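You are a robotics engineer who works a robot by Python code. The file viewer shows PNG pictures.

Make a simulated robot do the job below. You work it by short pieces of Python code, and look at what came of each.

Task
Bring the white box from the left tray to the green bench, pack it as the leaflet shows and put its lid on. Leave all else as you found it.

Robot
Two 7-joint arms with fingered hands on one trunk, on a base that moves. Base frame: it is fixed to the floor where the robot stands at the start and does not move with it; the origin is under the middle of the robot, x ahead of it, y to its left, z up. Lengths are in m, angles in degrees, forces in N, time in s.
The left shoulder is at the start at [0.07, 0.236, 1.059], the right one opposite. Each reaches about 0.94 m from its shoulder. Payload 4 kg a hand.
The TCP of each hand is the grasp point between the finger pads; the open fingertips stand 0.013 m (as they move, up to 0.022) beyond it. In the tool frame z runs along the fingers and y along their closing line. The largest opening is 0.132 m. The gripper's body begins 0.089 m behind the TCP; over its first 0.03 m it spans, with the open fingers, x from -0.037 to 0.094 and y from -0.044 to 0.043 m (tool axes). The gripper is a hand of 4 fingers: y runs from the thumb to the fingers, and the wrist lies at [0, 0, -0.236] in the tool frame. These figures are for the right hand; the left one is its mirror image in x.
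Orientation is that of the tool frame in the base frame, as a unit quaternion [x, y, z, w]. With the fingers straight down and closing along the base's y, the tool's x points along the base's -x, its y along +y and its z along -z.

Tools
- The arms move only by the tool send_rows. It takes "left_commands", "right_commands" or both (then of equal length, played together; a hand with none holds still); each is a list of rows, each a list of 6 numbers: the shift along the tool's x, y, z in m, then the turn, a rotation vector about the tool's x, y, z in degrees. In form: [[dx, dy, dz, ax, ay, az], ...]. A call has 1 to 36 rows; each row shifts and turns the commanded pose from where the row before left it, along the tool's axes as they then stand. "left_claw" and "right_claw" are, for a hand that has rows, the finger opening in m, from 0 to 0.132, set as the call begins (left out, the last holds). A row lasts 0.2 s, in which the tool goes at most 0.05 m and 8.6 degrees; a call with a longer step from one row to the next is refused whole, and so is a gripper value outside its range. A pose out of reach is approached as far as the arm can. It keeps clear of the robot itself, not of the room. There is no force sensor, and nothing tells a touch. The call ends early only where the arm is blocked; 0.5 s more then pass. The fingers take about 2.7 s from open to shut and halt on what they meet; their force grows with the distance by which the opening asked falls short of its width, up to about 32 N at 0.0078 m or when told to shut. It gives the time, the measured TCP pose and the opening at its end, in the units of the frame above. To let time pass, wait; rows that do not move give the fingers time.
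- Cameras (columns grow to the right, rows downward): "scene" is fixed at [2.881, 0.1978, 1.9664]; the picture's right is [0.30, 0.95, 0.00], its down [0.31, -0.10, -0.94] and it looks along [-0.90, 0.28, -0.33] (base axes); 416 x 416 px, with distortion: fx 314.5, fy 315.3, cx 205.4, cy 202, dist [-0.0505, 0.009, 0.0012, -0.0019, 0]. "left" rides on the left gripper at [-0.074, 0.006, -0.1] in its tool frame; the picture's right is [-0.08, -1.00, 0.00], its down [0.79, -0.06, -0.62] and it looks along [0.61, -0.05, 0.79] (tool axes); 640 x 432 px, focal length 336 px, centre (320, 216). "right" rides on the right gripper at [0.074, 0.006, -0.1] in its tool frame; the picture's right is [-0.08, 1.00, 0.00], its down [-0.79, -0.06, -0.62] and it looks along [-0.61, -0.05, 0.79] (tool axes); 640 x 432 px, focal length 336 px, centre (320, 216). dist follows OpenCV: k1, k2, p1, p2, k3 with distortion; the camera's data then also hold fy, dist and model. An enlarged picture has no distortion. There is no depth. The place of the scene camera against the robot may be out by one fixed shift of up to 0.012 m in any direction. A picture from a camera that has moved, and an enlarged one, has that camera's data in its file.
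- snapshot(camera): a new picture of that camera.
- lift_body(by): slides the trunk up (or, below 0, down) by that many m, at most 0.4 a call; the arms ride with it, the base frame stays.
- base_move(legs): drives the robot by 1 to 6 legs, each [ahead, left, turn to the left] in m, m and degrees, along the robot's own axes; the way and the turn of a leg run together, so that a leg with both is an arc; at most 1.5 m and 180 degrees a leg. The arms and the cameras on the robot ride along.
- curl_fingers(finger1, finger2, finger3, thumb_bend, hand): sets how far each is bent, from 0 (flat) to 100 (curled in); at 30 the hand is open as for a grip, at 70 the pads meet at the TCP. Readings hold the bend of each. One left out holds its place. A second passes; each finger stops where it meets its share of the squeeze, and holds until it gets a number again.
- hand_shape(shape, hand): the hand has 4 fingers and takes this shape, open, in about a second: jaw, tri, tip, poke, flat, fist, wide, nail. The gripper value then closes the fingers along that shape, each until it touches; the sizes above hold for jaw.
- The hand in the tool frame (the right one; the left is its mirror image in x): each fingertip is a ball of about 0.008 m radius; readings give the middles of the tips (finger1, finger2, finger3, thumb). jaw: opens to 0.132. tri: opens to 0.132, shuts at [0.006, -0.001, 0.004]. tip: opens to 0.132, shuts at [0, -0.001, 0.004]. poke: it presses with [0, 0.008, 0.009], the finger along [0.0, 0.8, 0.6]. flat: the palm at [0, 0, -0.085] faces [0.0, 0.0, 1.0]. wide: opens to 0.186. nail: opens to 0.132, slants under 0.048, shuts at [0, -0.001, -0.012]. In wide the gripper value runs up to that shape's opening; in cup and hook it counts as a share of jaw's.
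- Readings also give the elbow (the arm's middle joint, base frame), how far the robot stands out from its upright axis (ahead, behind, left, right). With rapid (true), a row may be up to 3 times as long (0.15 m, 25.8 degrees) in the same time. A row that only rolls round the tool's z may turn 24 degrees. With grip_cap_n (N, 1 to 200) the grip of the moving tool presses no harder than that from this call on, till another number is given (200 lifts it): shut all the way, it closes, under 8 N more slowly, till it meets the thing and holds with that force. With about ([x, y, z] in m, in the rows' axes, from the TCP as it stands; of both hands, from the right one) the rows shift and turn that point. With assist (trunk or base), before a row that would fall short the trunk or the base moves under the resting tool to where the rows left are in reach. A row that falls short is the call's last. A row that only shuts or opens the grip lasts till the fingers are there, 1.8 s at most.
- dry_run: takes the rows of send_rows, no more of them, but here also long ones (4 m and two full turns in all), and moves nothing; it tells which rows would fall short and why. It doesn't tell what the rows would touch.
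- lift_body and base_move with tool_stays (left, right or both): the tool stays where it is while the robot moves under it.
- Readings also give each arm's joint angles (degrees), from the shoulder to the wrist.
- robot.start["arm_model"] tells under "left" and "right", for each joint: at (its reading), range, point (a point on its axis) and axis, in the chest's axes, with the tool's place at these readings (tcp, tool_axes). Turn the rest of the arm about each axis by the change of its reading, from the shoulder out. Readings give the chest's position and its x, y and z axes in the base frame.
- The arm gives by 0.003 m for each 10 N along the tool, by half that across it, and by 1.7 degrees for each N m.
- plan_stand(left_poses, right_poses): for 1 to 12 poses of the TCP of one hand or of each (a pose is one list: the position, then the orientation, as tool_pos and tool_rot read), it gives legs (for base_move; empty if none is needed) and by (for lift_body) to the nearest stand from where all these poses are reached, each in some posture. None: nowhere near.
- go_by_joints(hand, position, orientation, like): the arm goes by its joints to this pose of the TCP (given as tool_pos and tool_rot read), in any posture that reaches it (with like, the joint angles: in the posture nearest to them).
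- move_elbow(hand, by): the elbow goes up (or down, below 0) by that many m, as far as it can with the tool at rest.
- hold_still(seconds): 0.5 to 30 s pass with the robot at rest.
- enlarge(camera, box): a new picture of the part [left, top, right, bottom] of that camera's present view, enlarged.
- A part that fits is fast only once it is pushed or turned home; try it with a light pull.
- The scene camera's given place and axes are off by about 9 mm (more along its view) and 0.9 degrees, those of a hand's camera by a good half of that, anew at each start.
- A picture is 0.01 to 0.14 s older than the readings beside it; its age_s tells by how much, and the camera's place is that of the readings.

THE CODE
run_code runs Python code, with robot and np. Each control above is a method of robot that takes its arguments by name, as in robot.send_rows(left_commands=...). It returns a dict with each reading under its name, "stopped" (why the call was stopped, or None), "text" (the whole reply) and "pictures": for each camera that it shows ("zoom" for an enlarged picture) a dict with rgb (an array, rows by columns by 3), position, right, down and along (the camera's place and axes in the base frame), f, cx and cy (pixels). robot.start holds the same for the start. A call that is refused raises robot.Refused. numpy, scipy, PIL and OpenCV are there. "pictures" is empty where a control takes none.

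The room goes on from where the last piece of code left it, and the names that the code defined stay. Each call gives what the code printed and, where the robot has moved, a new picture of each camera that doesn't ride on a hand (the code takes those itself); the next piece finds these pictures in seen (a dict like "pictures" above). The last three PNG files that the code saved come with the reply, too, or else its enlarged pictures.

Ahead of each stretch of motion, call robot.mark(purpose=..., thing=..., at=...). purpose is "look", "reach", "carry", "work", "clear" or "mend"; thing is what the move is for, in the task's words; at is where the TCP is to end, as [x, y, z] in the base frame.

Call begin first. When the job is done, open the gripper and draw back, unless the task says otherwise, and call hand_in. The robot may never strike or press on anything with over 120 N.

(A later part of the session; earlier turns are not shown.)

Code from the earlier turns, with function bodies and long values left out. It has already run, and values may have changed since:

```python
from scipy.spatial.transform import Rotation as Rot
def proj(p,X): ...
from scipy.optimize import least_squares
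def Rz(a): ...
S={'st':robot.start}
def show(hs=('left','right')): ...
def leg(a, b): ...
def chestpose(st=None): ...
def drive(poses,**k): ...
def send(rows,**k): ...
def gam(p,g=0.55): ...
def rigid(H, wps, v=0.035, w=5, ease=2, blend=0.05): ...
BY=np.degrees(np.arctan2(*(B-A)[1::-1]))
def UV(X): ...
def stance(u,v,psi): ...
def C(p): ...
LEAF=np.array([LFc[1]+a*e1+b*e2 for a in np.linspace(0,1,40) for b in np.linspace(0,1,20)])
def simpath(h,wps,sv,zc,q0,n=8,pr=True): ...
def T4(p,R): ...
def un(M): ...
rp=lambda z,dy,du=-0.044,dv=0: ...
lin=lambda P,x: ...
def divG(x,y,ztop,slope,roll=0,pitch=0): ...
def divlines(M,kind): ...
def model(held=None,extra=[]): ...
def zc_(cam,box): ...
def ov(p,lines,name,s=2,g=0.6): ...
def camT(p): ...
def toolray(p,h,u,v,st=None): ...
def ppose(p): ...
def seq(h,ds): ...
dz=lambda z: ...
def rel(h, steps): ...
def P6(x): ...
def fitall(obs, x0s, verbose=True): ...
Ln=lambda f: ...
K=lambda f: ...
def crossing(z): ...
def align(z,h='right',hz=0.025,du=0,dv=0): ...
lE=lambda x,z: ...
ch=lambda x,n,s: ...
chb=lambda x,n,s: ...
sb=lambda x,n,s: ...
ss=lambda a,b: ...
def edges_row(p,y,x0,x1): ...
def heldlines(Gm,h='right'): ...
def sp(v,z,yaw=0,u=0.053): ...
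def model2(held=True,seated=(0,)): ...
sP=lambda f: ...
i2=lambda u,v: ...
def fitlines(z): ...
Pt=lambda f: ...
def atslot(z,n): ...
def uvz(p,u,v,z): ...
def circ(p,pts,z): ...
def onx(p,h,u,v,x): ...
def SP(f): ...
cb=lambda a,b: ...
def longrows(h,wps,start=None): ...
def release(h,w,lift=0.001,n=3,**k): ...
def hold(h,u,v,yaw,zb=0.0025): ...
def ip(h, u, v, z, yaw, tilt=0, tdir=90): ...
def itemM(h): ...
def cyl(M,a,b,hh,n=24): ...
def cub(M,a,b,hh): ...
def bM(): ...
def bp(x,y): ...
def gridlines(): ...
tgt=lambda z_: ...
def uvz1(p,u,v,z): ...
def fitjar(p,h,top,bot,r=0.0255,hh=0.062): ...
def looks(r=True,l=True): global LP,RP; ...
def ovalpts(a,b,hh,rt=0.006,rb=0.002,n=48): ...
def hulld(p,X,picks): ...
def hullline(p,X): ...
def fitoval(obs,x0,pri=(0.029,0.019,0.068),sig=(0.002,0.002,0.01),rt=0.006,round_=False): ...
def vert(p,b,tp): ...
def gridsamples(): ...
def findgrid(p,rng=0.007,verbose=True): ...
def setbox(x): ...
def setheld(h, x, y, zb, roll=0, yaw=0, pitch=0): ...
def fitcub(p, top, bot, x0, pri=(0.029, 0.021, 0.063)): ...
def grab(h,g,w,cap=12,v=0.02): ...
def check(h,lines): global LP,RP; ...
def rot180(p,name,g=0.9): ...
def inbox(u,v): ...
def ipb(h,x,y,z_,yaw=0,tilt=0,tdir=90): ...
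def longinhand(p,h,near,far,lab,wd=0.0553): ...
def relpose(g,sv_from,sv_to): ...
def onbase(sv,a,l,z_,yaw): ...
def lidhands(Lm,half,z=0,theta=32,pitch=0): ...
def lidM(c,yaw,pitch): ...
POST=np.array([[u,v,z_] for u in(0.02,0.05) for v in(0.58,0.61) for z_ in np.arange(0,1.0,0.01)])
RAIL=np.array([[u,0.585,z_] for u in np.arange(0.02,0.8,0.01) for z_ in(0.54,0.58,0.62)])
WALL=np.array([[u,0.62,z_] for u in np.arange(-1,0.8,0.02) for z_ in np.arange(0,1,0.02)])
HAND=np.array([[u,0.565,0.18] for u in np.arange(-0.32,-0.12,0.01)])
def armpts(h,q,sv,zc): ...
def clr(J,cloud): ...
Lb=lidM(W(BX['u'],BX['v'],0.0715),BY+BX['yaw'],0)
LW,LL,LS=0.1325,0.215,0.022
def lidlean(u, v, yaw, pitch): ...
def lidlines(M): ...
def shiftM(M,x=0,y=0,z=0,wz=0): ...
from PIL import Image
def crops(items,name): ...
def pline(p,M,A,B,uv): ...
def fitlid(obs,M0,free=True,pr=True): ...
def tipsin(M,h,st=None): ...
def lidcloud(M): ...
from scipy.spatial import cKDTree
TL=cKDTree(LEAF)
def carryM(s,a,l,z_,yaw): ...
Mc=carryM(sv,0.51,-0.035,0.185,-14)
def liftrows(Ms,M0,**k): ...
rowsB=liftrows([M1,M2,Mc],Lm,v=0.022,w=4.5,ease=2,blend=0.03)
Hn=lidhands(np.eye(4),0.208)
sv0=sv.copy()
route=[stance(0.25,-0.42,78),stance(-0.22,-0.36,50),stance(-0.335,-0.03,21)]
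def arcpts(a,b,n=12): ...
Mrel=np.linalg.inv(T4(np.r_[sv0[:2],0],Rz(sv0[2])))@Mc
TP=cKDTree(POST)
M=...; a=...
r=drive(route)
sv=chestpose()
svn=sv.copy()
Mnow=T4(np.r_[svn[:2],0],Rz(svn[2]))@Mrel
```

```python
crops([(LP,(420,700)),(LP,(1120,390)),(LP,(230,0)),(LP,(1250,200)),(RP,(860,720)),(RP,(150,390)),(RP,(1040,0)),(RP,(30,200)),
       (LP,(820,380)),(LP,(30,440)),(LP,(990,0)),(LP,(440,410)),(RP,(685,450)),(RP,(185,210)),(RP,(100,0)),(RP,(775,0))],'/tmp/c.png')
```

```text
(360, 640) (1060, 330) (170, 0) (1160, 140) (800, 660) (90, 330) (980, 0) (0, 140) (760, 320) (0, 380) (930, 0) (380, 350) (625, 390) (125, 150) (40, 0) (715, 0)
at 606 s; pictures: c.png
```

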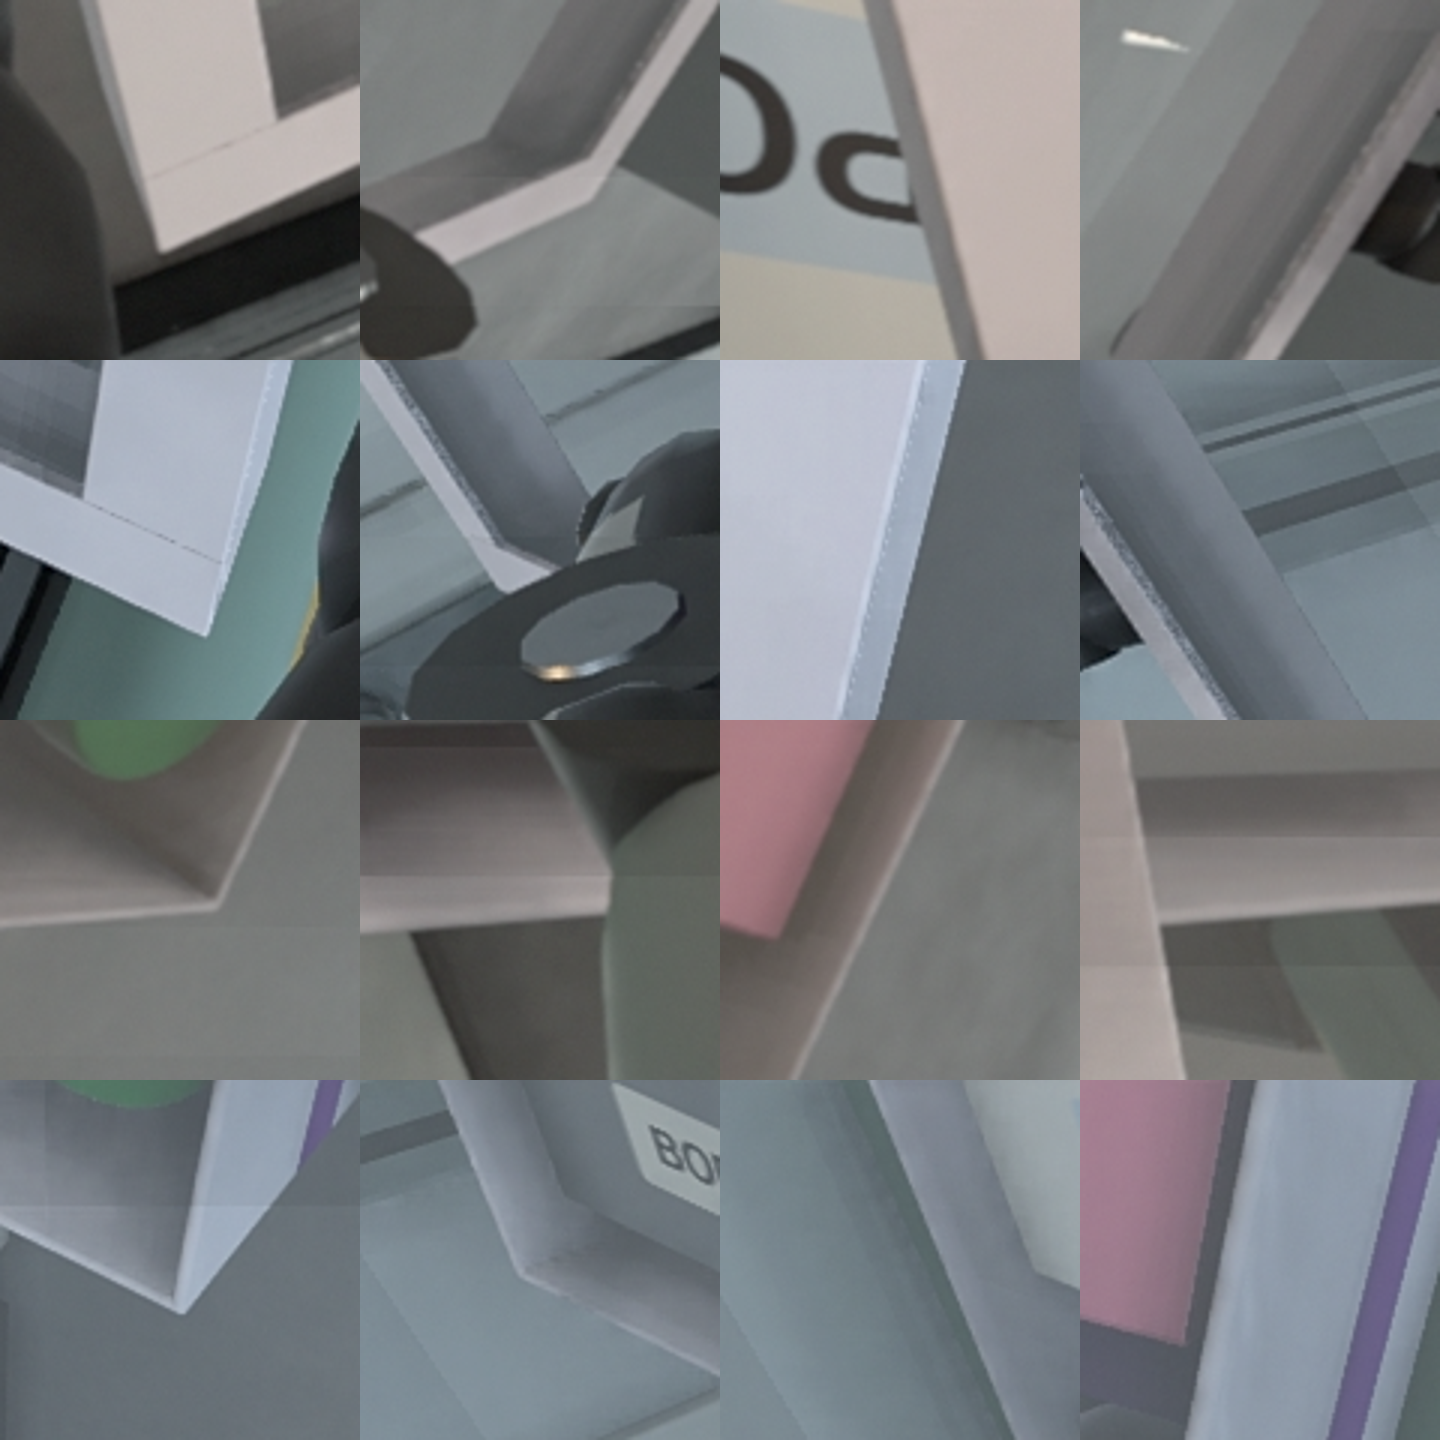

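```python
oL=(LP,[((-1,1,0),(414,724.3)),((-1,-1,0),(1137.3,396.7))],[((1,0),(227.3,0)),((1,1),(217.3,0)),((-1,0),(1226.7,260))])
oR=(RP,[((-1,-1,0),(868.7,752)),((-1,1,0),(136,406))],[((-1,0),(1048.7,0)),((-1,1),(1062,0)),((1,0),(0,202.7))])
Mlid=fitlid([oL,oR],Mnow); MlL=fitlid([oL],Mnow,False); MlR=fitlid([oR],Mnow,False)
def six(M): return np.r_[M[:3,3]*1000,np.degrees(Rot.from_matrix(M[:3,:3]).as_rotvec())].round(1)
for nm,M in(('both',Mlid),('L',MlL),('R',MlR)): print(nm,'lid in commanded frame',six(np.linalg.inv(Mnow)@M))
BW,BL=0.129,0.2106
def fitrim(obs,M0,pr=True,sig=(0.02,0.02,0.004,0.5,0.5,5)):
    def mk(x): return M0@T4(x[:3],Rot.from_rotvec(np.radians(x[3:6])).as_matrix())
    def res(x):
        M=mk(x); out=[]
        for p,pts,lns in obs:
            for (sx,sy),uv in pts: out+=list(proj(p,(M@[sx*BW,sy*BL,0.0085,1])[:3])-np.array(uv))
            for (ax,s),uv in lns:
                A,B=([s*BW,-BL,0.0085],[s*BW,BL*0.5,0.0085]) if ax=='x' else ([-BW,s*BL,0.0085],[0,s*BL,0.0085])
                out.append(pline(p,M,A,B,uv))
        return np.r_[np.array(out)/1.5,x/np.array(sig)]
    s=least_squares(res,np.zeros(6),x_scale=[1e-3]*3+[0.5]*3)
    if pr: print(s.x.round(4),s.fun.round(1))
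    return mk(s.x)
bL=(LP,[((-1,-1),(832.7,383.3))],[(('x',-1),(0,451.3)),(('x',-1),(500,411)),(('y',-1),(1011.7,0))])
bR=(RP,[((-1,-1),(686.3,468)),((-1,1),(178.3,215))],[(('y',1),(89.3,0)),(('y',-1),(777,0))])
Bb=fitrim([bL,bR],Lb); BbL=fitrim([bL],Lb); BbR=fitrim([bR],Lb)
for nm,M,B in(('both',Mlid,Bb),('L',MlL,BbL),('R',MlR,BbR)): print(nm,'lid in box',six(np.linalg.inv(B)@M),UV(B[:3,3]).round(4))
```

```text
[ 0.003  -0.002   0.0056  0.0596 -0.8141  0.2835  0.1325  0.2143  0.0218] [-0.6  2.4  0.6 -0.4 -0.4 -0.1 -1.2 -0.4 -1.3  1.6 -1.6 -0.1 -0.2 -0.9  0.  -0.3 -0.1]
[ 0.0009 -0.0031  0.0032 -0.1692 -0.5149  0.4373  0.1325  0.215   0.0221] [-0.   0.  -0.  -0.   0.1 -0.1 -0.   0.  -0.   0.1]
[ 0.0023 -0.0014  0.0052  0.1897 -0.2335  0.4156  0.1325  0.215   0.0221] [ 0.   0.   0.  -0.  -0.   0.1  0.   0.  -0.   0. ]
both lid in commanded frame [ 3.  -2.   5.6  0.1 -0.8  0.3]
L lid in commanded frame [ 0.9 -3.1  3.2 -0.2 -0.5  0.4]
R lid in commanded frame [ 2.3 -1.4  5.2  0.2 -0.2  0.4]
[ 0.0082 -0.0017  0.0042  0.0612 -0.532  -0.3488] [ 0.2 -0.2  1.1 -0.  -0.2 -1.1 -0.9  0.1 -1.1 -0.8 -0.6  0.4 -0.1  1.   0.1 -1.1 -0.1]
[ 0.006  -0.0073  0.0003  0.0758 -0.2292 -0.5342] [ 0.3  0.3  0.  -0.2  0.2  0.3 -0.4  0.1  0.2 -0.5 -0.1]
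[ 0.009  -0.0024  0.0053 -0.0337 -0.1709  0.034 ] [-0.4 -0.3 -0.1  0.4 -0.3 -0.2  0.4 -0.1  1.3 -0.1 -0.3  0. ]
both lid in box [ 10.  -92.4 114.9   0.1  -0.3  11.9] [0.1496 0.2214 0.0757]
L lid in box [ 10.  -88.1 116.5  -0.2  -0.3  12.3] [0.1469 0.216  0.0718]
R lid in box [  7.1 -91.4 113.4   0.3  -0.   11.7] [0.1503 0.2207 0.0768]
at 606 s; pictures: none, as the robot has not moved
```

```python
def moverows(Ms,**k):
    return rigid(Hn,[un(np.linalg.inv(Mnow)@M) for M in Ms],**k)
def flatT(x,y,z_,yaw): return T4(np.array([x,y,z_],float),Rz(yaw))
E=flatT(0.009,-0.0905,0.1149,12.0)       # lid in box
O=flatT(0.002,-0.002,0.0045,0.35)         # lid in commanded frame
Mseat=Mnow@O@np.linalg.inv(E)@np.linalg.inv(O)   # commanded frame with the lid seated
Mh=shiftM(Mseat,0,0,0.038); print(UV(Mseat[:3,3]),UV(Mh[:3,3]))
Mvia=Mnow@O@np.linalg.inv(E)@flatT(0.001,-0.012,0.062,1.5)@np.linalg.inv(O)
for h in('left','right'):
    q=simpath(h,[lidhands(M,0.208)[h] for M in(Mvia,Mh,Mseat)],svn,1.324,S['st'][h+'_joint angles'],n=5,pr=False)
    J=armpts(h,q,svn,1.324); print(h,q.round(0),np.linalg.norm(J[-1]-UV(lidhands(Mseat,0.208)[h][0])).round(4),J[3].round(2),[float(round(clr(J,c_),3)) for c_ in(POST,RAIL,WALL,HAND)])
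rowsC=moverows([Mvia,Mh],v=0.018,w=3,ease=2,blend=0.02); print(len(rowsC['left_commands']))
rowsAll=moverows([Mvia,Mh,Mseat],v=0.018,w=3,ease=2,blend=0.02)
print(robot.dry_run(**rowsAll)['text'][:120])
```

```text
[0.1466 0.2216 0.0701] [0.1466 0.2216 0.1081]
left [  99.   26. -136.   62.  -42.   56. -156.] 0.0 [-0.11  0.47  0.51] [0.052, 0.088, 0.069, 0.264]
right [  95.   50. -117.  123.  -36.  -11.  -90.] 0.0 [ 0.12 -0.36  0.49] [0.48, 0.62, 0.514, 0.527]
9
every row is in reach
left fingertips at the last pose, as now bent (base frame): [[-1.503, 3.723, 0.916], [-1.526, 3.72
at 606 s; pictures: scene
```

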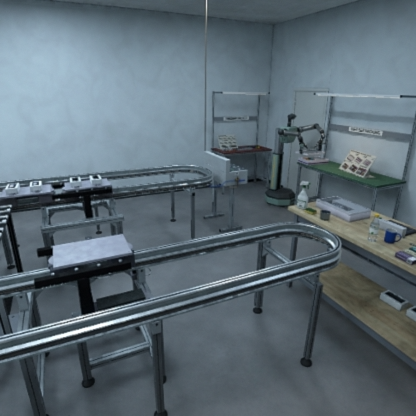

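```python
robot.mark(purpose='carry',thing='lid',at=lidhands(Mseat,0.208)['right'][0].tolist())
r=send(rowsC); print(r['stopped']); show(); Mnow=Mh
for h in('left','right'): print('   ',h,tipsin(Mnow,h)[:3].round(4).tolist(),S['st'][h+'_fingertips'])
looks(); L102,R102=LP,RP
def rimlines(B):
    P=lambda x,y,z_:(B@[x,y,z_,1])[:3]; c=[(-BW,-BL),(BW,-BL),(BW,BL),(-BW,BL),(-BW,-BL)]
    return [[P(x,y,0.0085) for x,y in c]]
Bs=Mseat@O
ov(LP,lidlines(Mnow@O)+rimlines(Bs),'/tmp/b.png',1,0.8); ov(RP,lidlines(Mnow@O)+rimlines(Bs),'/tmp/a.png',1,0.8)
```

```text
None
left [-1.5227, 3.6661, 0.9968] [-0.022, 0.964, -0.266, 0.005] w 0.1309 q [104.6, 27.4, -134.8, 66.0, -45.3, 55.8, -155.4] elb [-1.8123, 3.7204, 1.3829]
right [-1.506, 3.345, 0.9989] [0.964, 0.024, -0.006, -0.267] w 0.1318 q [100.3, 52.4, -114.7, 125.6, -41.9, -7.3, -86.6] elb [-1.4715, 2.9162, 1.3528]
base [-1.9734, 3.2061, 28.2] chest [-1.9682, 3.2078, 1.3259] out [0.739, 0.288, 0.458, 0.57] t 608.2
    left [[0.0245, 0.2194, 0.0004], [0.0015, 0.2193, 0.0005], [-0.0215, 0.2192, 0.0005]] [[-0.0229, 0.0734, 0.0051], [0.0, 0.0752, 0.0057], [0.0235, 0.0742, 0.005], [-0.0003, -0.0754, 0.0028]]
    right [[0.0293, -0.2238, 0.0025], [0.0063, -0.224, 0.0024], [-0.0166, -0.2242, 0.0024]] [[0.0228, 0.0744, 0.0052], [0.0, 0.0736, 0.0051], [-0.0231, 0.0733, 0.0047], [-0.0001, -0.0757, 0.0034]]
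at 608 s; pictures: scene, b.png, a.png
```

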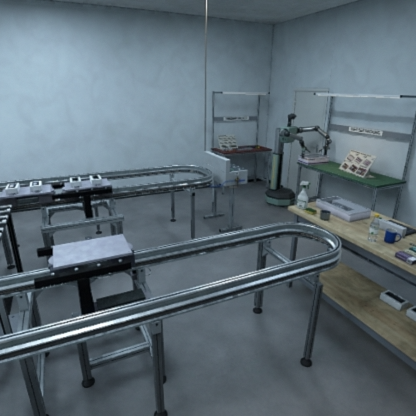

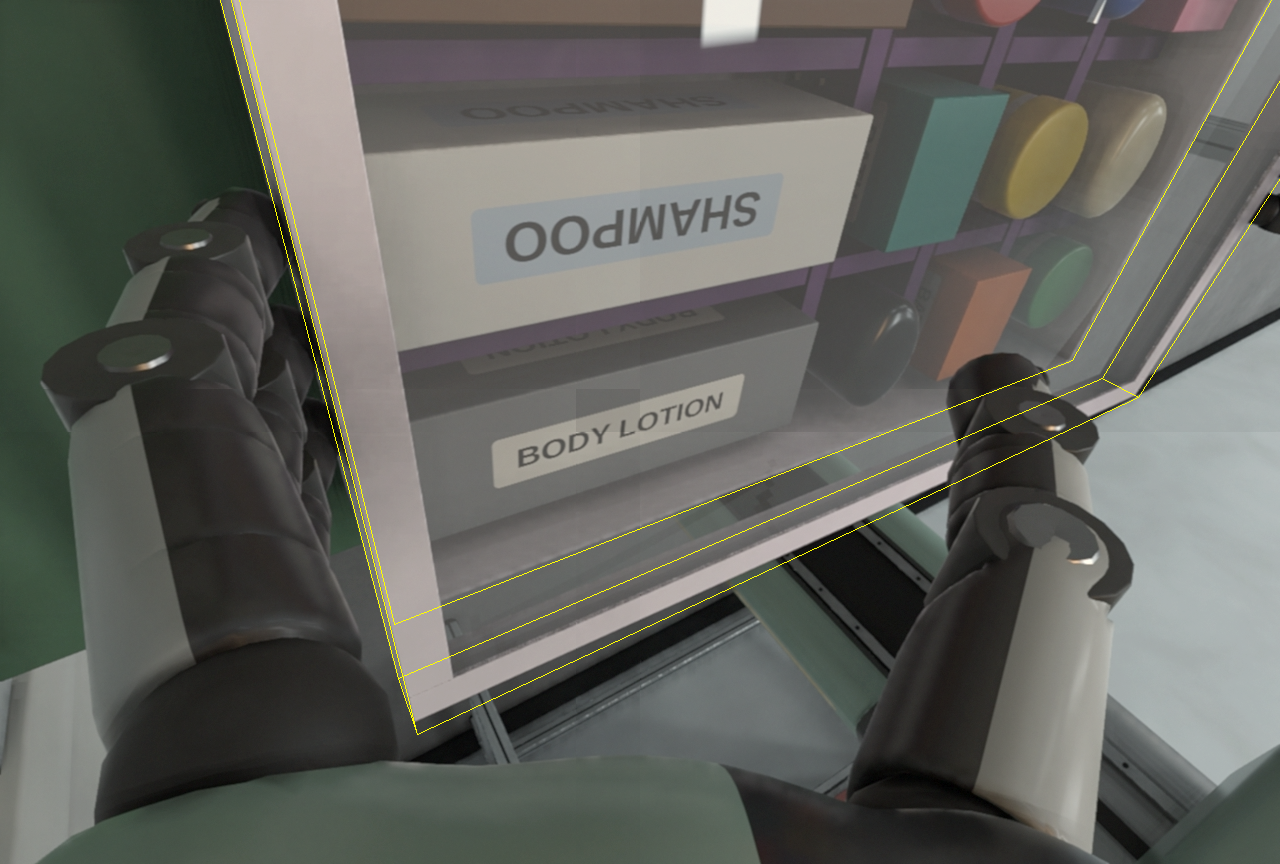

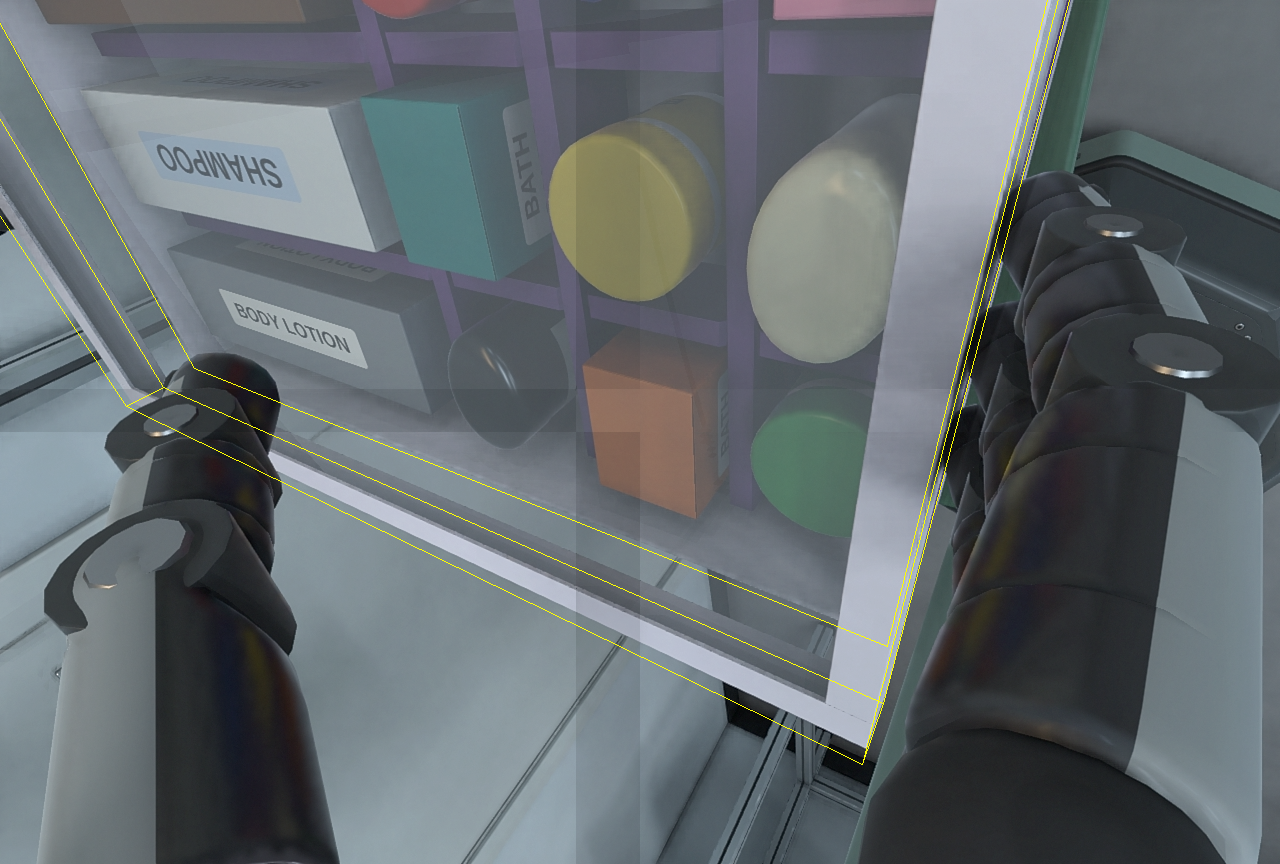

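```python
def crops(items,name,en=True):
    tiles=[]
    for p,(cx,cy) in items:
        im=np.asarray(gam(p,0.8)).astype(float); x0=int(np.clip(cx-60,0,1280-120)); y0=int(np.clip(cy-60,0,864-120))
        c=im[y0:y0+120,x0:x0+120]
        if en: lo,hi=np.percentile(c,[3,97]); c=np.clip((c-lo)/(hi-lo)*220+15,0,255)
        tiles.append(Image.fromarray(c.astype(np.uint8)).resize((360,360),Image.BICUBIC)); print((x0,y0),end=' ')
    n=len(tiles); cols=4; out=Image.new('RGB',(360*cols,360*((n+cols-1)//cols)))
    for i,t in enumerate(tiles): out.paste(t,(360*(i%cols),360*(i//cols)))
    out.save(name)
crops([(LP,(430,700)),(LP,(1100,370)),(LP,(230,0)),(LP,(1230,200)),(RP,(860,720)),(RP,(160,360)),(RP,(1050,0)),(RP,(30,200)),
       (LP,(500,580)),(LP,(860,440)),(LP,(1230,60)),(LP,(340,500)),(RP,(770,590)),(RP,(340,420)),(RP,(50,60)),(RP,(990,280))],'/tmp/c.png')
```

```text
(370, 640) (1040, 310) (170, 0) (1160, 140) (800, 660) (100, 300) (990, 0) (0, 140) (440, 520) (800, 380) (1160, 0) (280, 440) (710, 530) (280, 360) (0, 0) (930, 220)
at 608 s; pictures: c.png
```

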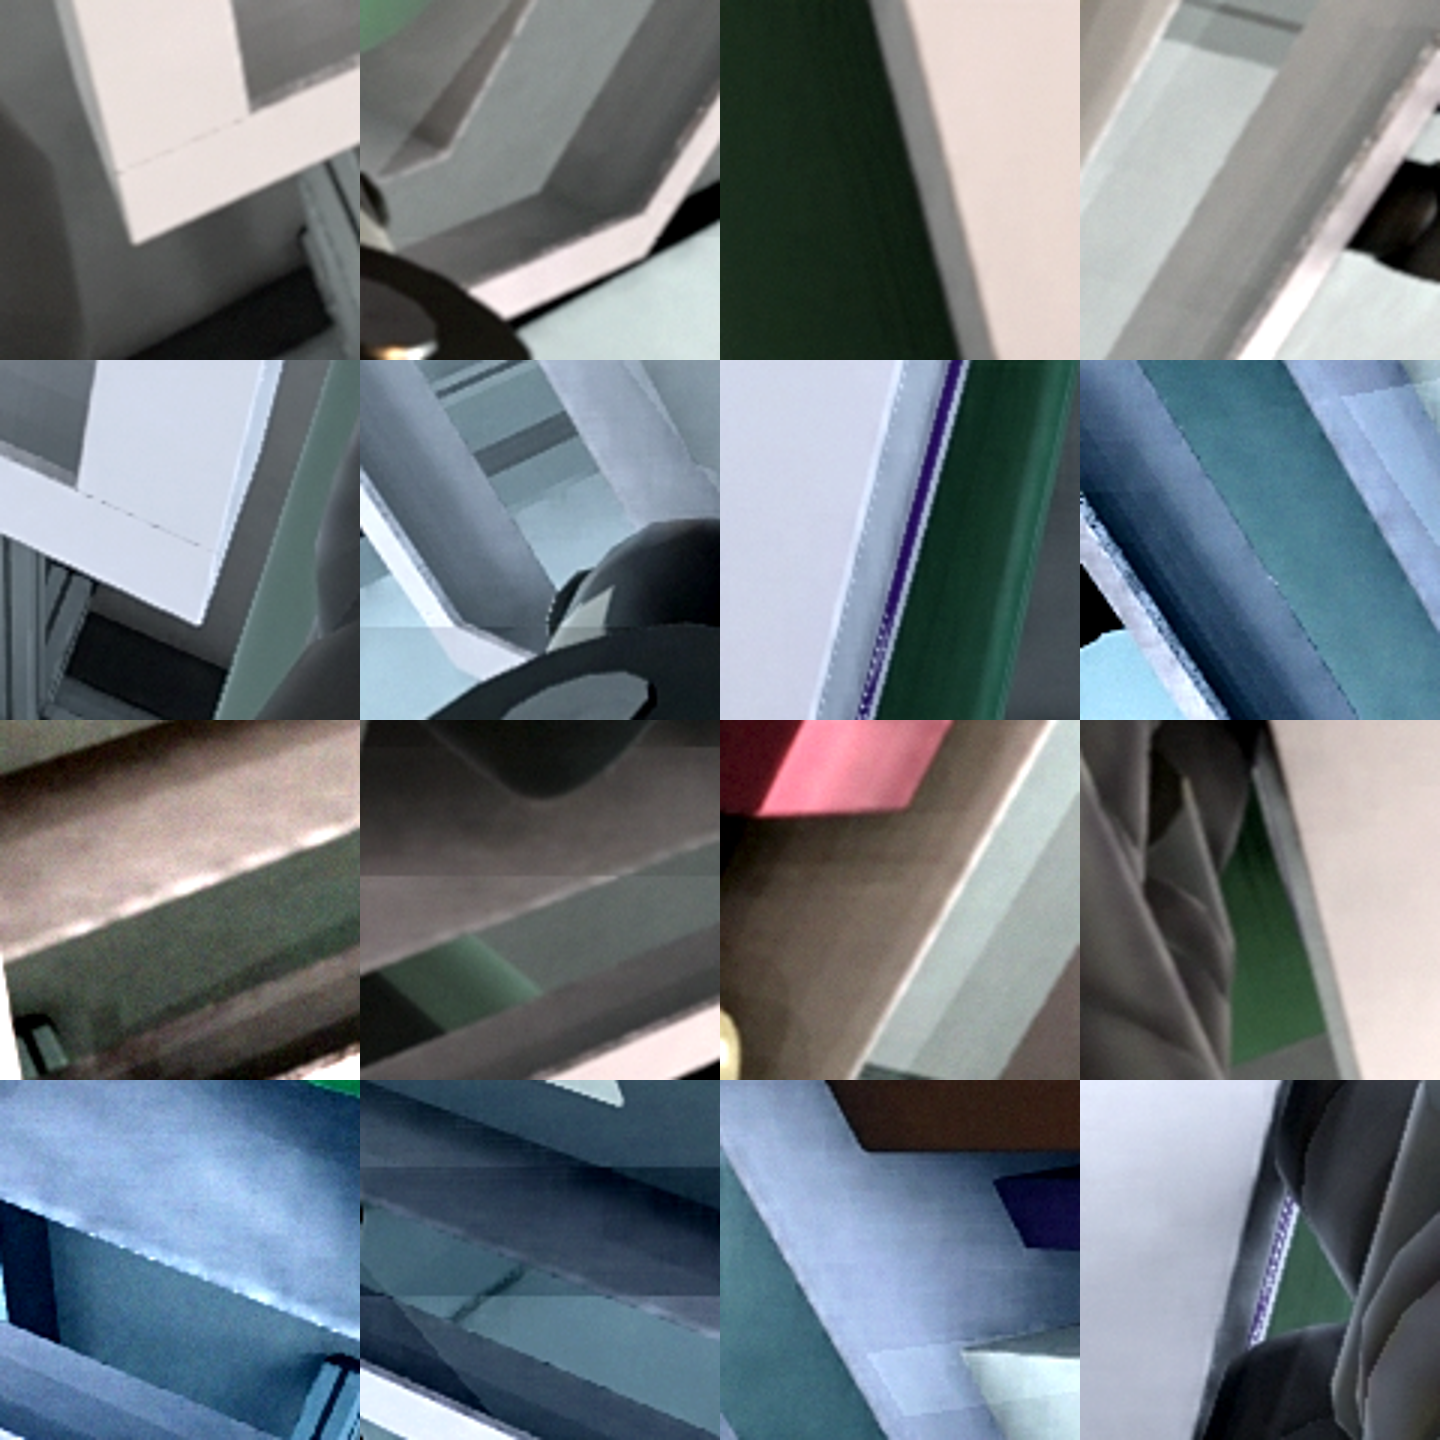

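```python
def camcorr(p,x):
    q=dict(p); Rc=np.array([p['right'],p['down'],p['along']],float).T; R2=Rc@Rot.from_rotvec(np.radians(x[:3])).as_matrix()
    q['right'],q['down'],q['along']=R2.T; q['position']=np.array(p['position'])+Rc@x[3:6]; return q
def joint(obs,M0,B0):
    mk=lambda M,x: M@T4(x[:3],Rot.from_rotvec(np.radians(x[3:6])).as_matrix())
    def res(x):
        M=mk(M0,x[:6]); B=mk(B0,x[6:12]); t,s,l,bl=x[24:28]; out=[]
        shp={'top':(M,LW,l,0.0115),'sk':(M,LW,l,0.0115-s),'in':(M,LW-t,l-t,0.0115-s),'rim':(B,BW,bl,0.0085),'bot':(B,BW,bl,-0.069)}
        for k,(p,pts,lns) in enumerate(obs):
            p=camcorr(p,x[12+6*k:18+6*k])
            for nm,(sx,sy),uv in pts:
                F,a,b,z_=shp[nm]; out+=list(proj(p,(F@[sx*a,sy*b,z_,1])[:3])-np.array(uv))
            for nm,ax,sg,uv in lns:
                F,a,b,z_=shp[nm]
                A_,B_=([sg*a,-b*0.5,z_],[sg*a,b*0.5,z_]) if ax=='x' else ([-a,sg*b,z_],[0,sg*b,z_])
                out.append(pline(p,F,A_,B_,uv))
        return np.r_[np.array(out)/1.0,x[:12]/np.array([.01,.01,.01,1,1,2,.01,.01,.004,.3,.3,2]),x[12:24]/np.array([.3,.3,.3,.0015,.0015,.0015]*2),(x[24:28]-[0.0018,LS,LL,BL])/np.array([0.001,0.001,0.001,0.001])]
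    s=least_squares(res,np.r_[np.zeros(24),0.0018,LS,LL,BL],x_scale=[1e-3,1e-3,1e-3,.5,.5,.5]*2+[.3,.3,.3,1e-3,1e-3,1e-3]*2+[1e-3]*4)
    print(s.fun[:-28].round(1),'\ncams',s.x[12:24].round(4),'dims',s.x[24:].round(4))
    M=mk(M0,s.x[:6]); B=mk(B0,s.x[6:12]); 
    cov=np.linalg.inv(s.jac.T@s.jac); D=np.zeros((6,28)); D[:,:6]=np.eye(6); D[:,6:12]=-np.eye(6); print('sd',(np.sqrt(np.diag(D@cov@D.T))*[1e3,1e3,1e3,1,1,1]).round(2))
    print('lid in box',six(np.linalg.inv(B)@M)); return M,B
jL=(LP,[('top',(-1,1),(414.7,721.7)),('top',(-1,-1),(1135.7,394.7)),('rim',(-1,-1),(1070.3,362.7)),('in',(-1,-1),(1100,373.3))],
    [('top','y',1,(231,0)),('sk','y',1,(220,0)),('top','y',-1,(1226,260)),('rim','y',-1,(1193.3,140)),('rim','y',-1,(1270.7,0)),
     ('rim','x',-1,(440,600.7)),('rim','x',-1,(560,556.3)),('rim','x',-1,(800,465.7)),('rim','x',-1,(920,421)),
     ('in','y',-1,(1236.7,140)),('in','y',-1,(1169.3,260)),('in','x',-1,(800,494)),('in','x',-1,(920,447.3))])
jR=(RP,[('top',(-1,-1),(866.7,748.7)),('top',(-1,1),(133.7,404))],
    [('top','y',-1,(1053.3,0)),('sk','y',-1,(1065.3,0)),('bot','y',-1,(1073.3,0)),('top','y',1,(0,203.3)),('rim','y',1,(158.7,300)),('rim','y',1,(66,140)),('rim','y',1,(0,23.3)),
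     ('rim','x',-1,(710,570)),('rim','x',-1,(830,616.7)),('rim','x',-1,(280,399.3)),('rim','x',-1,(400,446)),
     ('in','y',1,(18.3,140)),('in','y',1,(92.7,260)),('in','x',-1,(710,610)),('in','x',-1,(280,430))])
Mj,Bj=joint([jL,jR],Mnow@O,Bs)
print(six(np.linalg.inv(Mnow)@Mj),UV(Bj[:3,3]))
```

```text
[-0.   0.   0.3  0.2 -0.   0.   0.5  0.3  0.3 -0.4  2.2 -0.   0.   0.3 -0.6 -0.8 -1.4 -2.2  1.1  2.4  0.2  0.5  0.  -0.5 -0.4 -0.1  0.3  0.   1.8  0.4 -0.6
  0.1 -0.1  0.5  0.7  1.3 -1.2 -1.2 -0.3 -1.6] 
cams [ 0.1413 -0.2022 -0.0763  0.0003  0.0005  0.     -0.1951  0.0581  0.3933 -0.0001 -0.0004 -0.0002] dims [0.0026 0.0221 0.2149 0.2107]
sd [0.83 1.2  0.49 0.12 0.21 0.17]
lid in box [ 1.5  0.3 37.  -0.1 -0.2  0.3]
[ 2.6 -1.9  1.3 -0.1 -0.3  0.4] [0.1476 0.2192 0.0724]
at 608 s; pictures: none, as the robot has not moved
```

```python
Mt=Mnow@flatT(-0.0013,-0.0003,-0.014,-0.25)
r=send(moverows([Mt],v=0.008,w=1,ease=1)); print(r['stopped']); Mnow=Mt
for h in('left','right'): print('   ',h,tipsin(Mnow,h)[:3].round(4).tolist(),S['st'][h+'_fingertips'])
looks(); L103,R103=LP,RP
crops([(LP,(430,700)),(LP,(1100,370)),(LP,(230,0)),(LP,(1230,200)),(RP,(860,720)),(RP,(160,360)),(RP,(1050,0)),(RP,(30,200)),
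       (LP,(500,610)),(LP,(860,460)),(LP,(1230,60)),(LP,(340,500)),(RP,(770,620)),(RP,(340,440)),(RP,(50,100)),(RP,(990,280))],'/tmp/c.png')
```

```text
None
    left [[0.0238, 0.2194, 0.0001], [0.0008, 0.2192, 0.0001], [-0.0222, 0.2189, 0.0001]] [[-0.0234, 0.0752, 0.0055], [0.0, 0.0752, 0.0057], [0.0232, 0.0745, 0.0049], [-0.0003, -0.0754, 0.0028]]
    right [[0.0298, -0.2223, 0.0014], [0.0068, -0.2225, 0.0014], [-0.0162, -0.2227, 0.0013]] [[0.0228, 0.0744, 0.0052], [0.0, 0.0736, 0.0051], [-0.0231, 0.0733, 0.0047], [0.0002, -0.0762, 0.0035]]
(370, 640) (1040, 310) (170, 0) (1160, 140) (800, 660) (100, 300) (990, 0) (0, 140) (440, 550) (800, 400) (1160, 0) (280, 440) (710, 560) (280, 380) (0, 40) (930, 220)
at 609 s; pictures: scene, a.png, b.png, c.png
```

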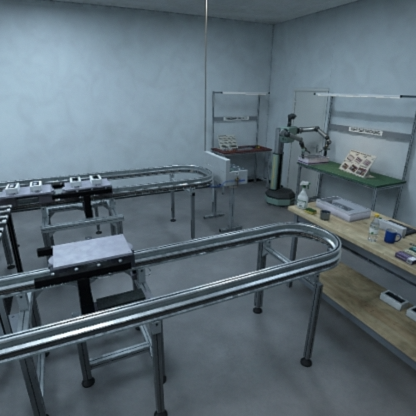

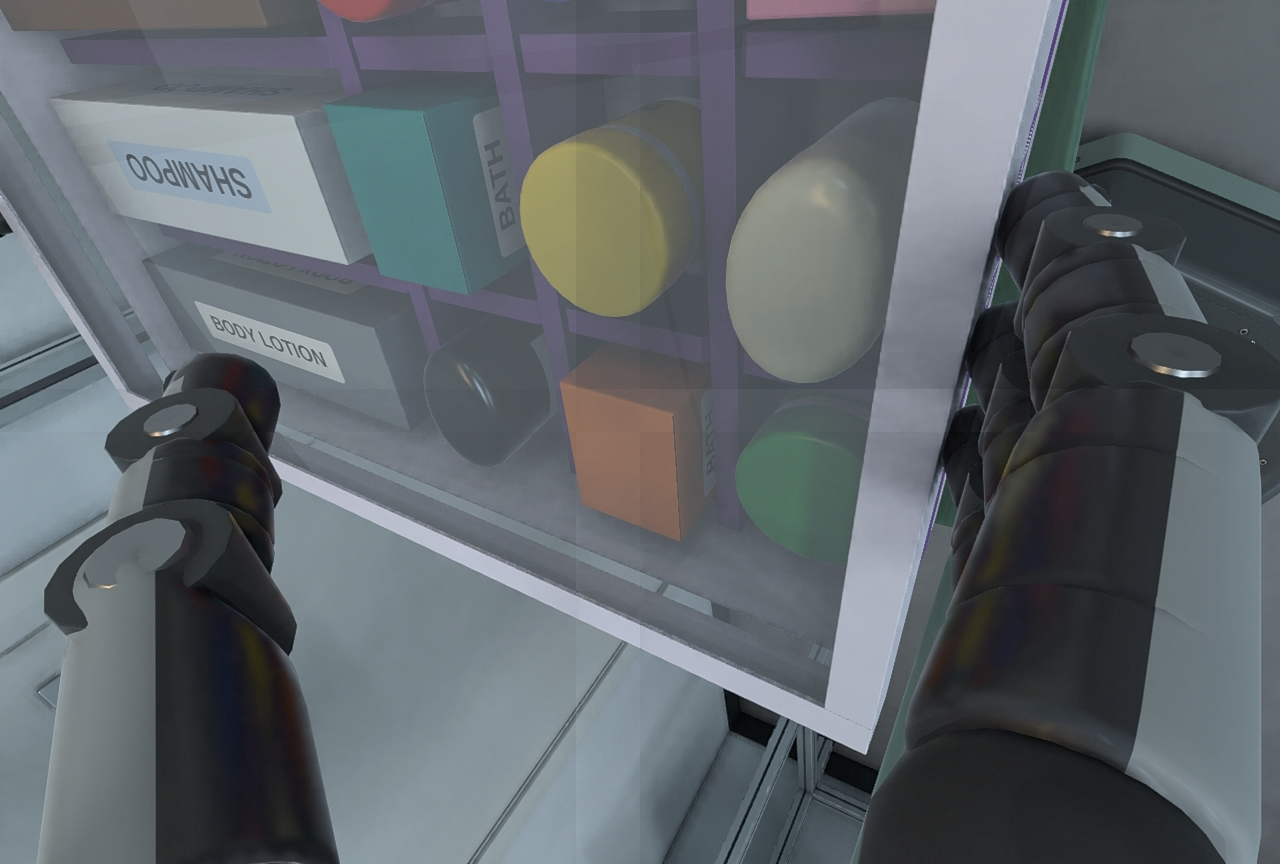

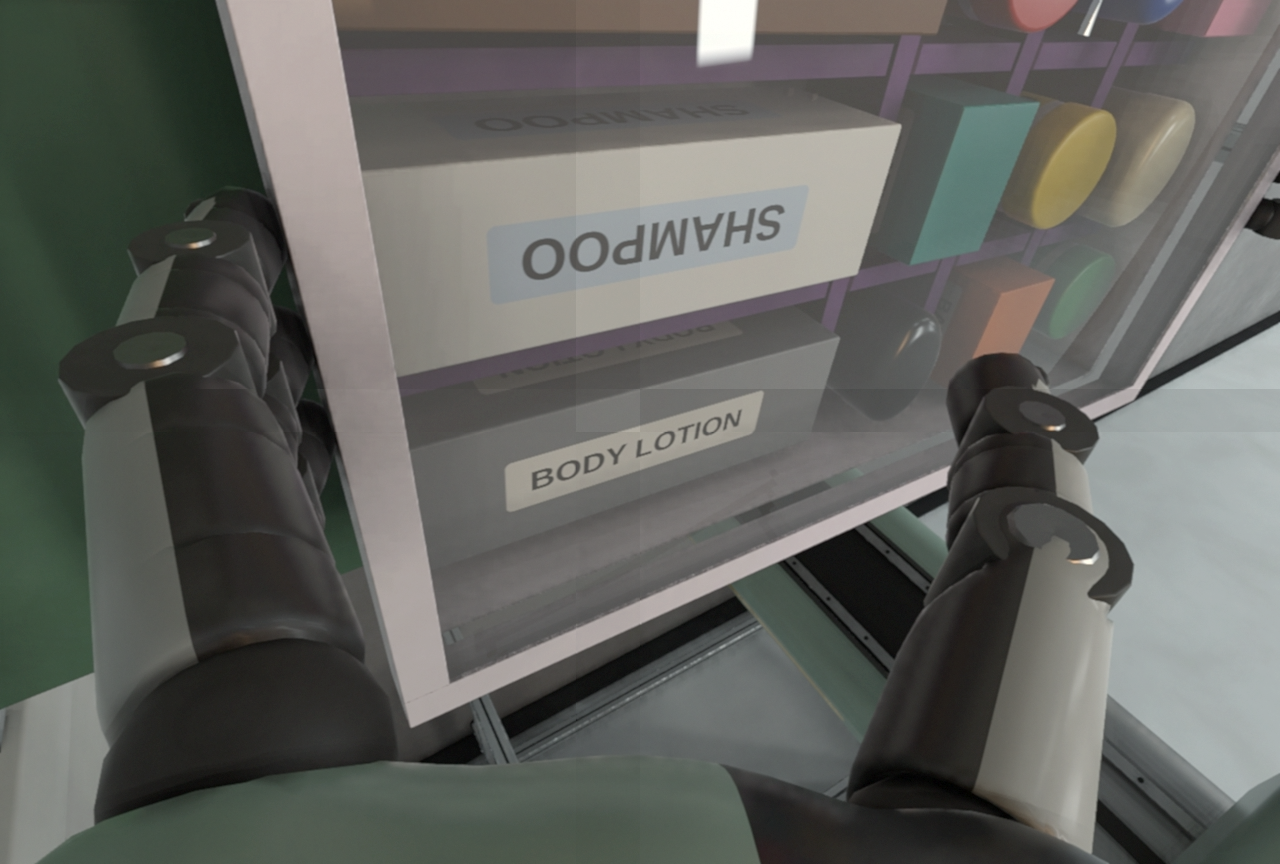

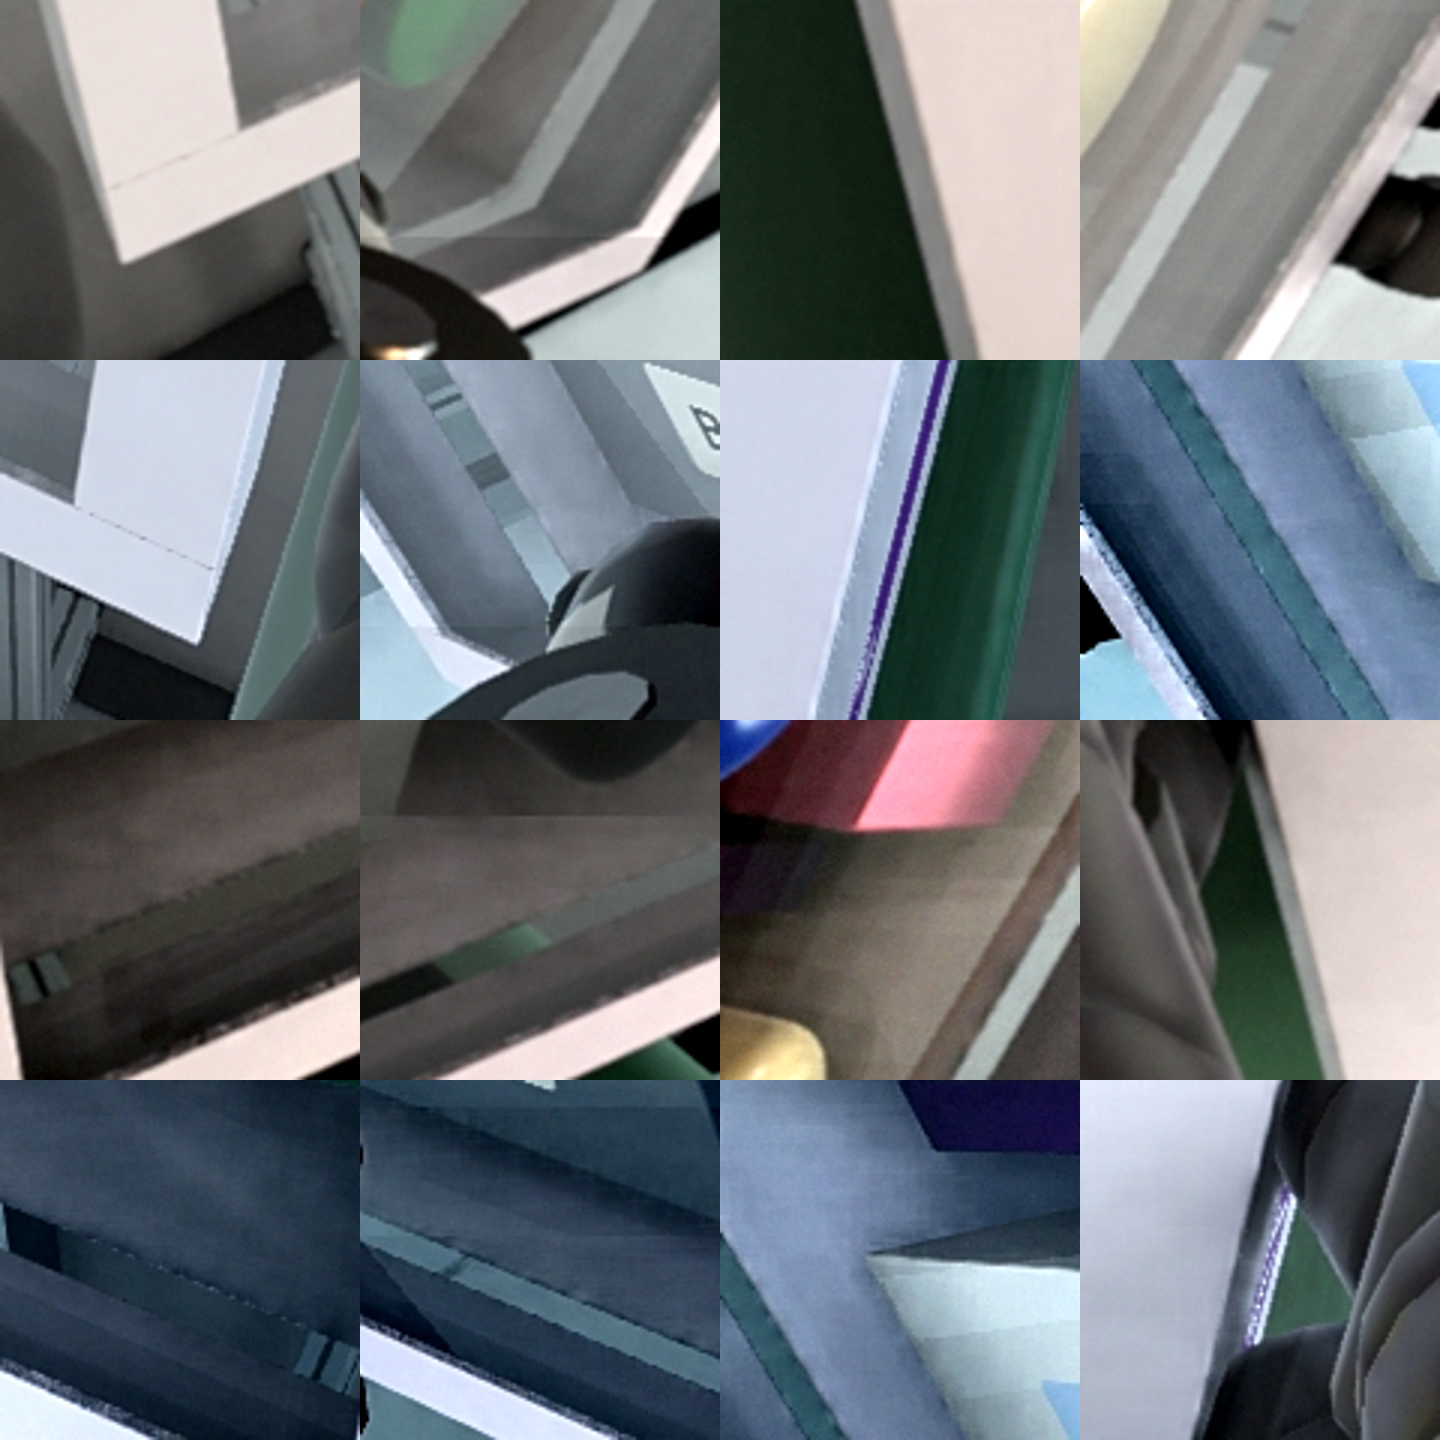

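```python
jL=(LP,[('top',(-1,1),(411.3,728.3)),('top',(-1,-1),(1133.7,400)),('rim',(-1,-1),(1091,371.3)),('in',(-1,-1),(1098.3,378.7))],
    [('top','y',1,(226,0)),('sk','y',1,(215.3,0)),('top','y',-1,(1225.7,260)),('rim','y',-1,(1224,140)),('rim','y',-1,(1160,250)),
     ('rim','x',-1,(443.3,631.7)),('rim','x',-1,(560,585.7)),('rim','x',-1,(800,488.3)),('rim','x',-1,(920,441)),
     ('in','y',-1,(1236.7,140)),('in','y',-1,(1169.3,260)),('in','x',-1,(448.3,645)),('in','x',-1,(560,600)),('in','x',-1,(800,499)),('in','x',-1,(920,452))])
jR=(RP,[('top',(-1,-1),(866,754.7)),('top',(-1,1),(130.7,408))],
    [('top','y',-1,(1051,0)),('sk','y',-1,(1062,0)),('bot','y',-1,(1069,0)),('top','y',1,(0,211.3)),('rim','y',1,(127.3,300)),('rim','y',1,(30,140)),('rim','y',1,(102.7,260)),
     ('rim','x',-1,(710,601)),('rim','x',-1,(830,649.3)),('rim','x',-1,(280,423.3)),('rim','x',-1,(400,472.3)),
     ('in','y',1,(114.3,300)),('in','y',1,(17.3,140)),('in','y',1,(89.3,260)),('in','x',-1,(712.7,616.7)),('in','x',-1,(825,664.3)),('in','x',-1,(280,434.3)),('in','x',-1,(400,484.7))])
Mj,Bj=joint([jL,jR],Mnow@flatT(0.0026,-0.0019,0.0013,0.4),Bj)
print(six(np.linalg.inv(Mnow)@Mj),UV(Bj[:3,3]))
```

```text
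[-0.   0.1  0.4 -0.6 -0.3  0.7 -0.  -0.4  0.3 -0.4  1.7 -0.2 -0.8  0.2 -0.6  0.4 -0.4 -1.7  1.2  0.1 -0.7  1.6 -0.5 -0.2  0.2 -0.3  0.1  0.3 -0.5  0.1  0.5
  0.7 -0.8  0.1 -1.  -0.2  0.4  0.6 -0.3  0.1 -0.9  0.2  0.1 -0.3  0.1] 
cams [ 0.1077 -0.0461  0.1164  0.0001  0.0006 -0.0004 -0.1099  0.0934  0.2069  0.0005 -0.0005  0.0002] dims [0.0023 0.0223 0.2145 0.2108]
sd [0.82 1.2  0.5  0.11 0.24 0.16]
lid in box [-0.7  0.2 24.2 -0.1 -0.   0. ]
[ 2.9 -1.6  2.3 -0.1 -0.2  0.4] [0.1486 0.2192 0.0721]
at 609 s; pictures: none, as the robot has not moved
```

```python
Mt=Mnow@flatT(0.0004,-0.0001,-0.012,0)
r=send(moverows([Mt],v=0.004,w=1,ease=1)); print(r['stopped']); Mnow=Mt
for h in('left','right'): print('   ',h,tipsin(Mnow,h)[:3].round(4).tolist(),S['st'][h+'_fingertips'])
looks(); L104,R104=LP,RP
crops([(LP,(430,700)),(LP,(1100,370)),(LP,(230,0)),(LP,(1230,200)),(RP,(860,720)),(RP,(160,360)),(RP,(1050,0)),(RP,(30,200))],'/tmp/c.png')
```

```text
None
    left [[0.0229, 0.2207, 0.0019], [-0.0001, 0.2205, 0.0019], [-0.0231, 0.2203, 0.0019]] [[-0.0227, 0.0735, 0.0053], [0.0, 0.0752, 0.0057], [0.0235, 0.0736, 0.0052], [-0.0003, -0.0754, 0.0028]]
    right [[0.0288, -0.2215, 0.0008], [0.0058, -0.2217, 0.0007], [-0.0172, -0.2218, 0.0006]] [[0.0228, 0.0744, 0.0052], [0.0, 0.0736, 0.0051], [-0.0231, 0.0733, 0.0047], [0.0002, -0.0762, 0.0035]]
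(370, 640) (1040, 310) (170, 0) (1160, 140) (800, 660) (100, 300) (990, 0) (0, 140)
at 611 s; pictures: scene, a.png, b.png, c.png
```

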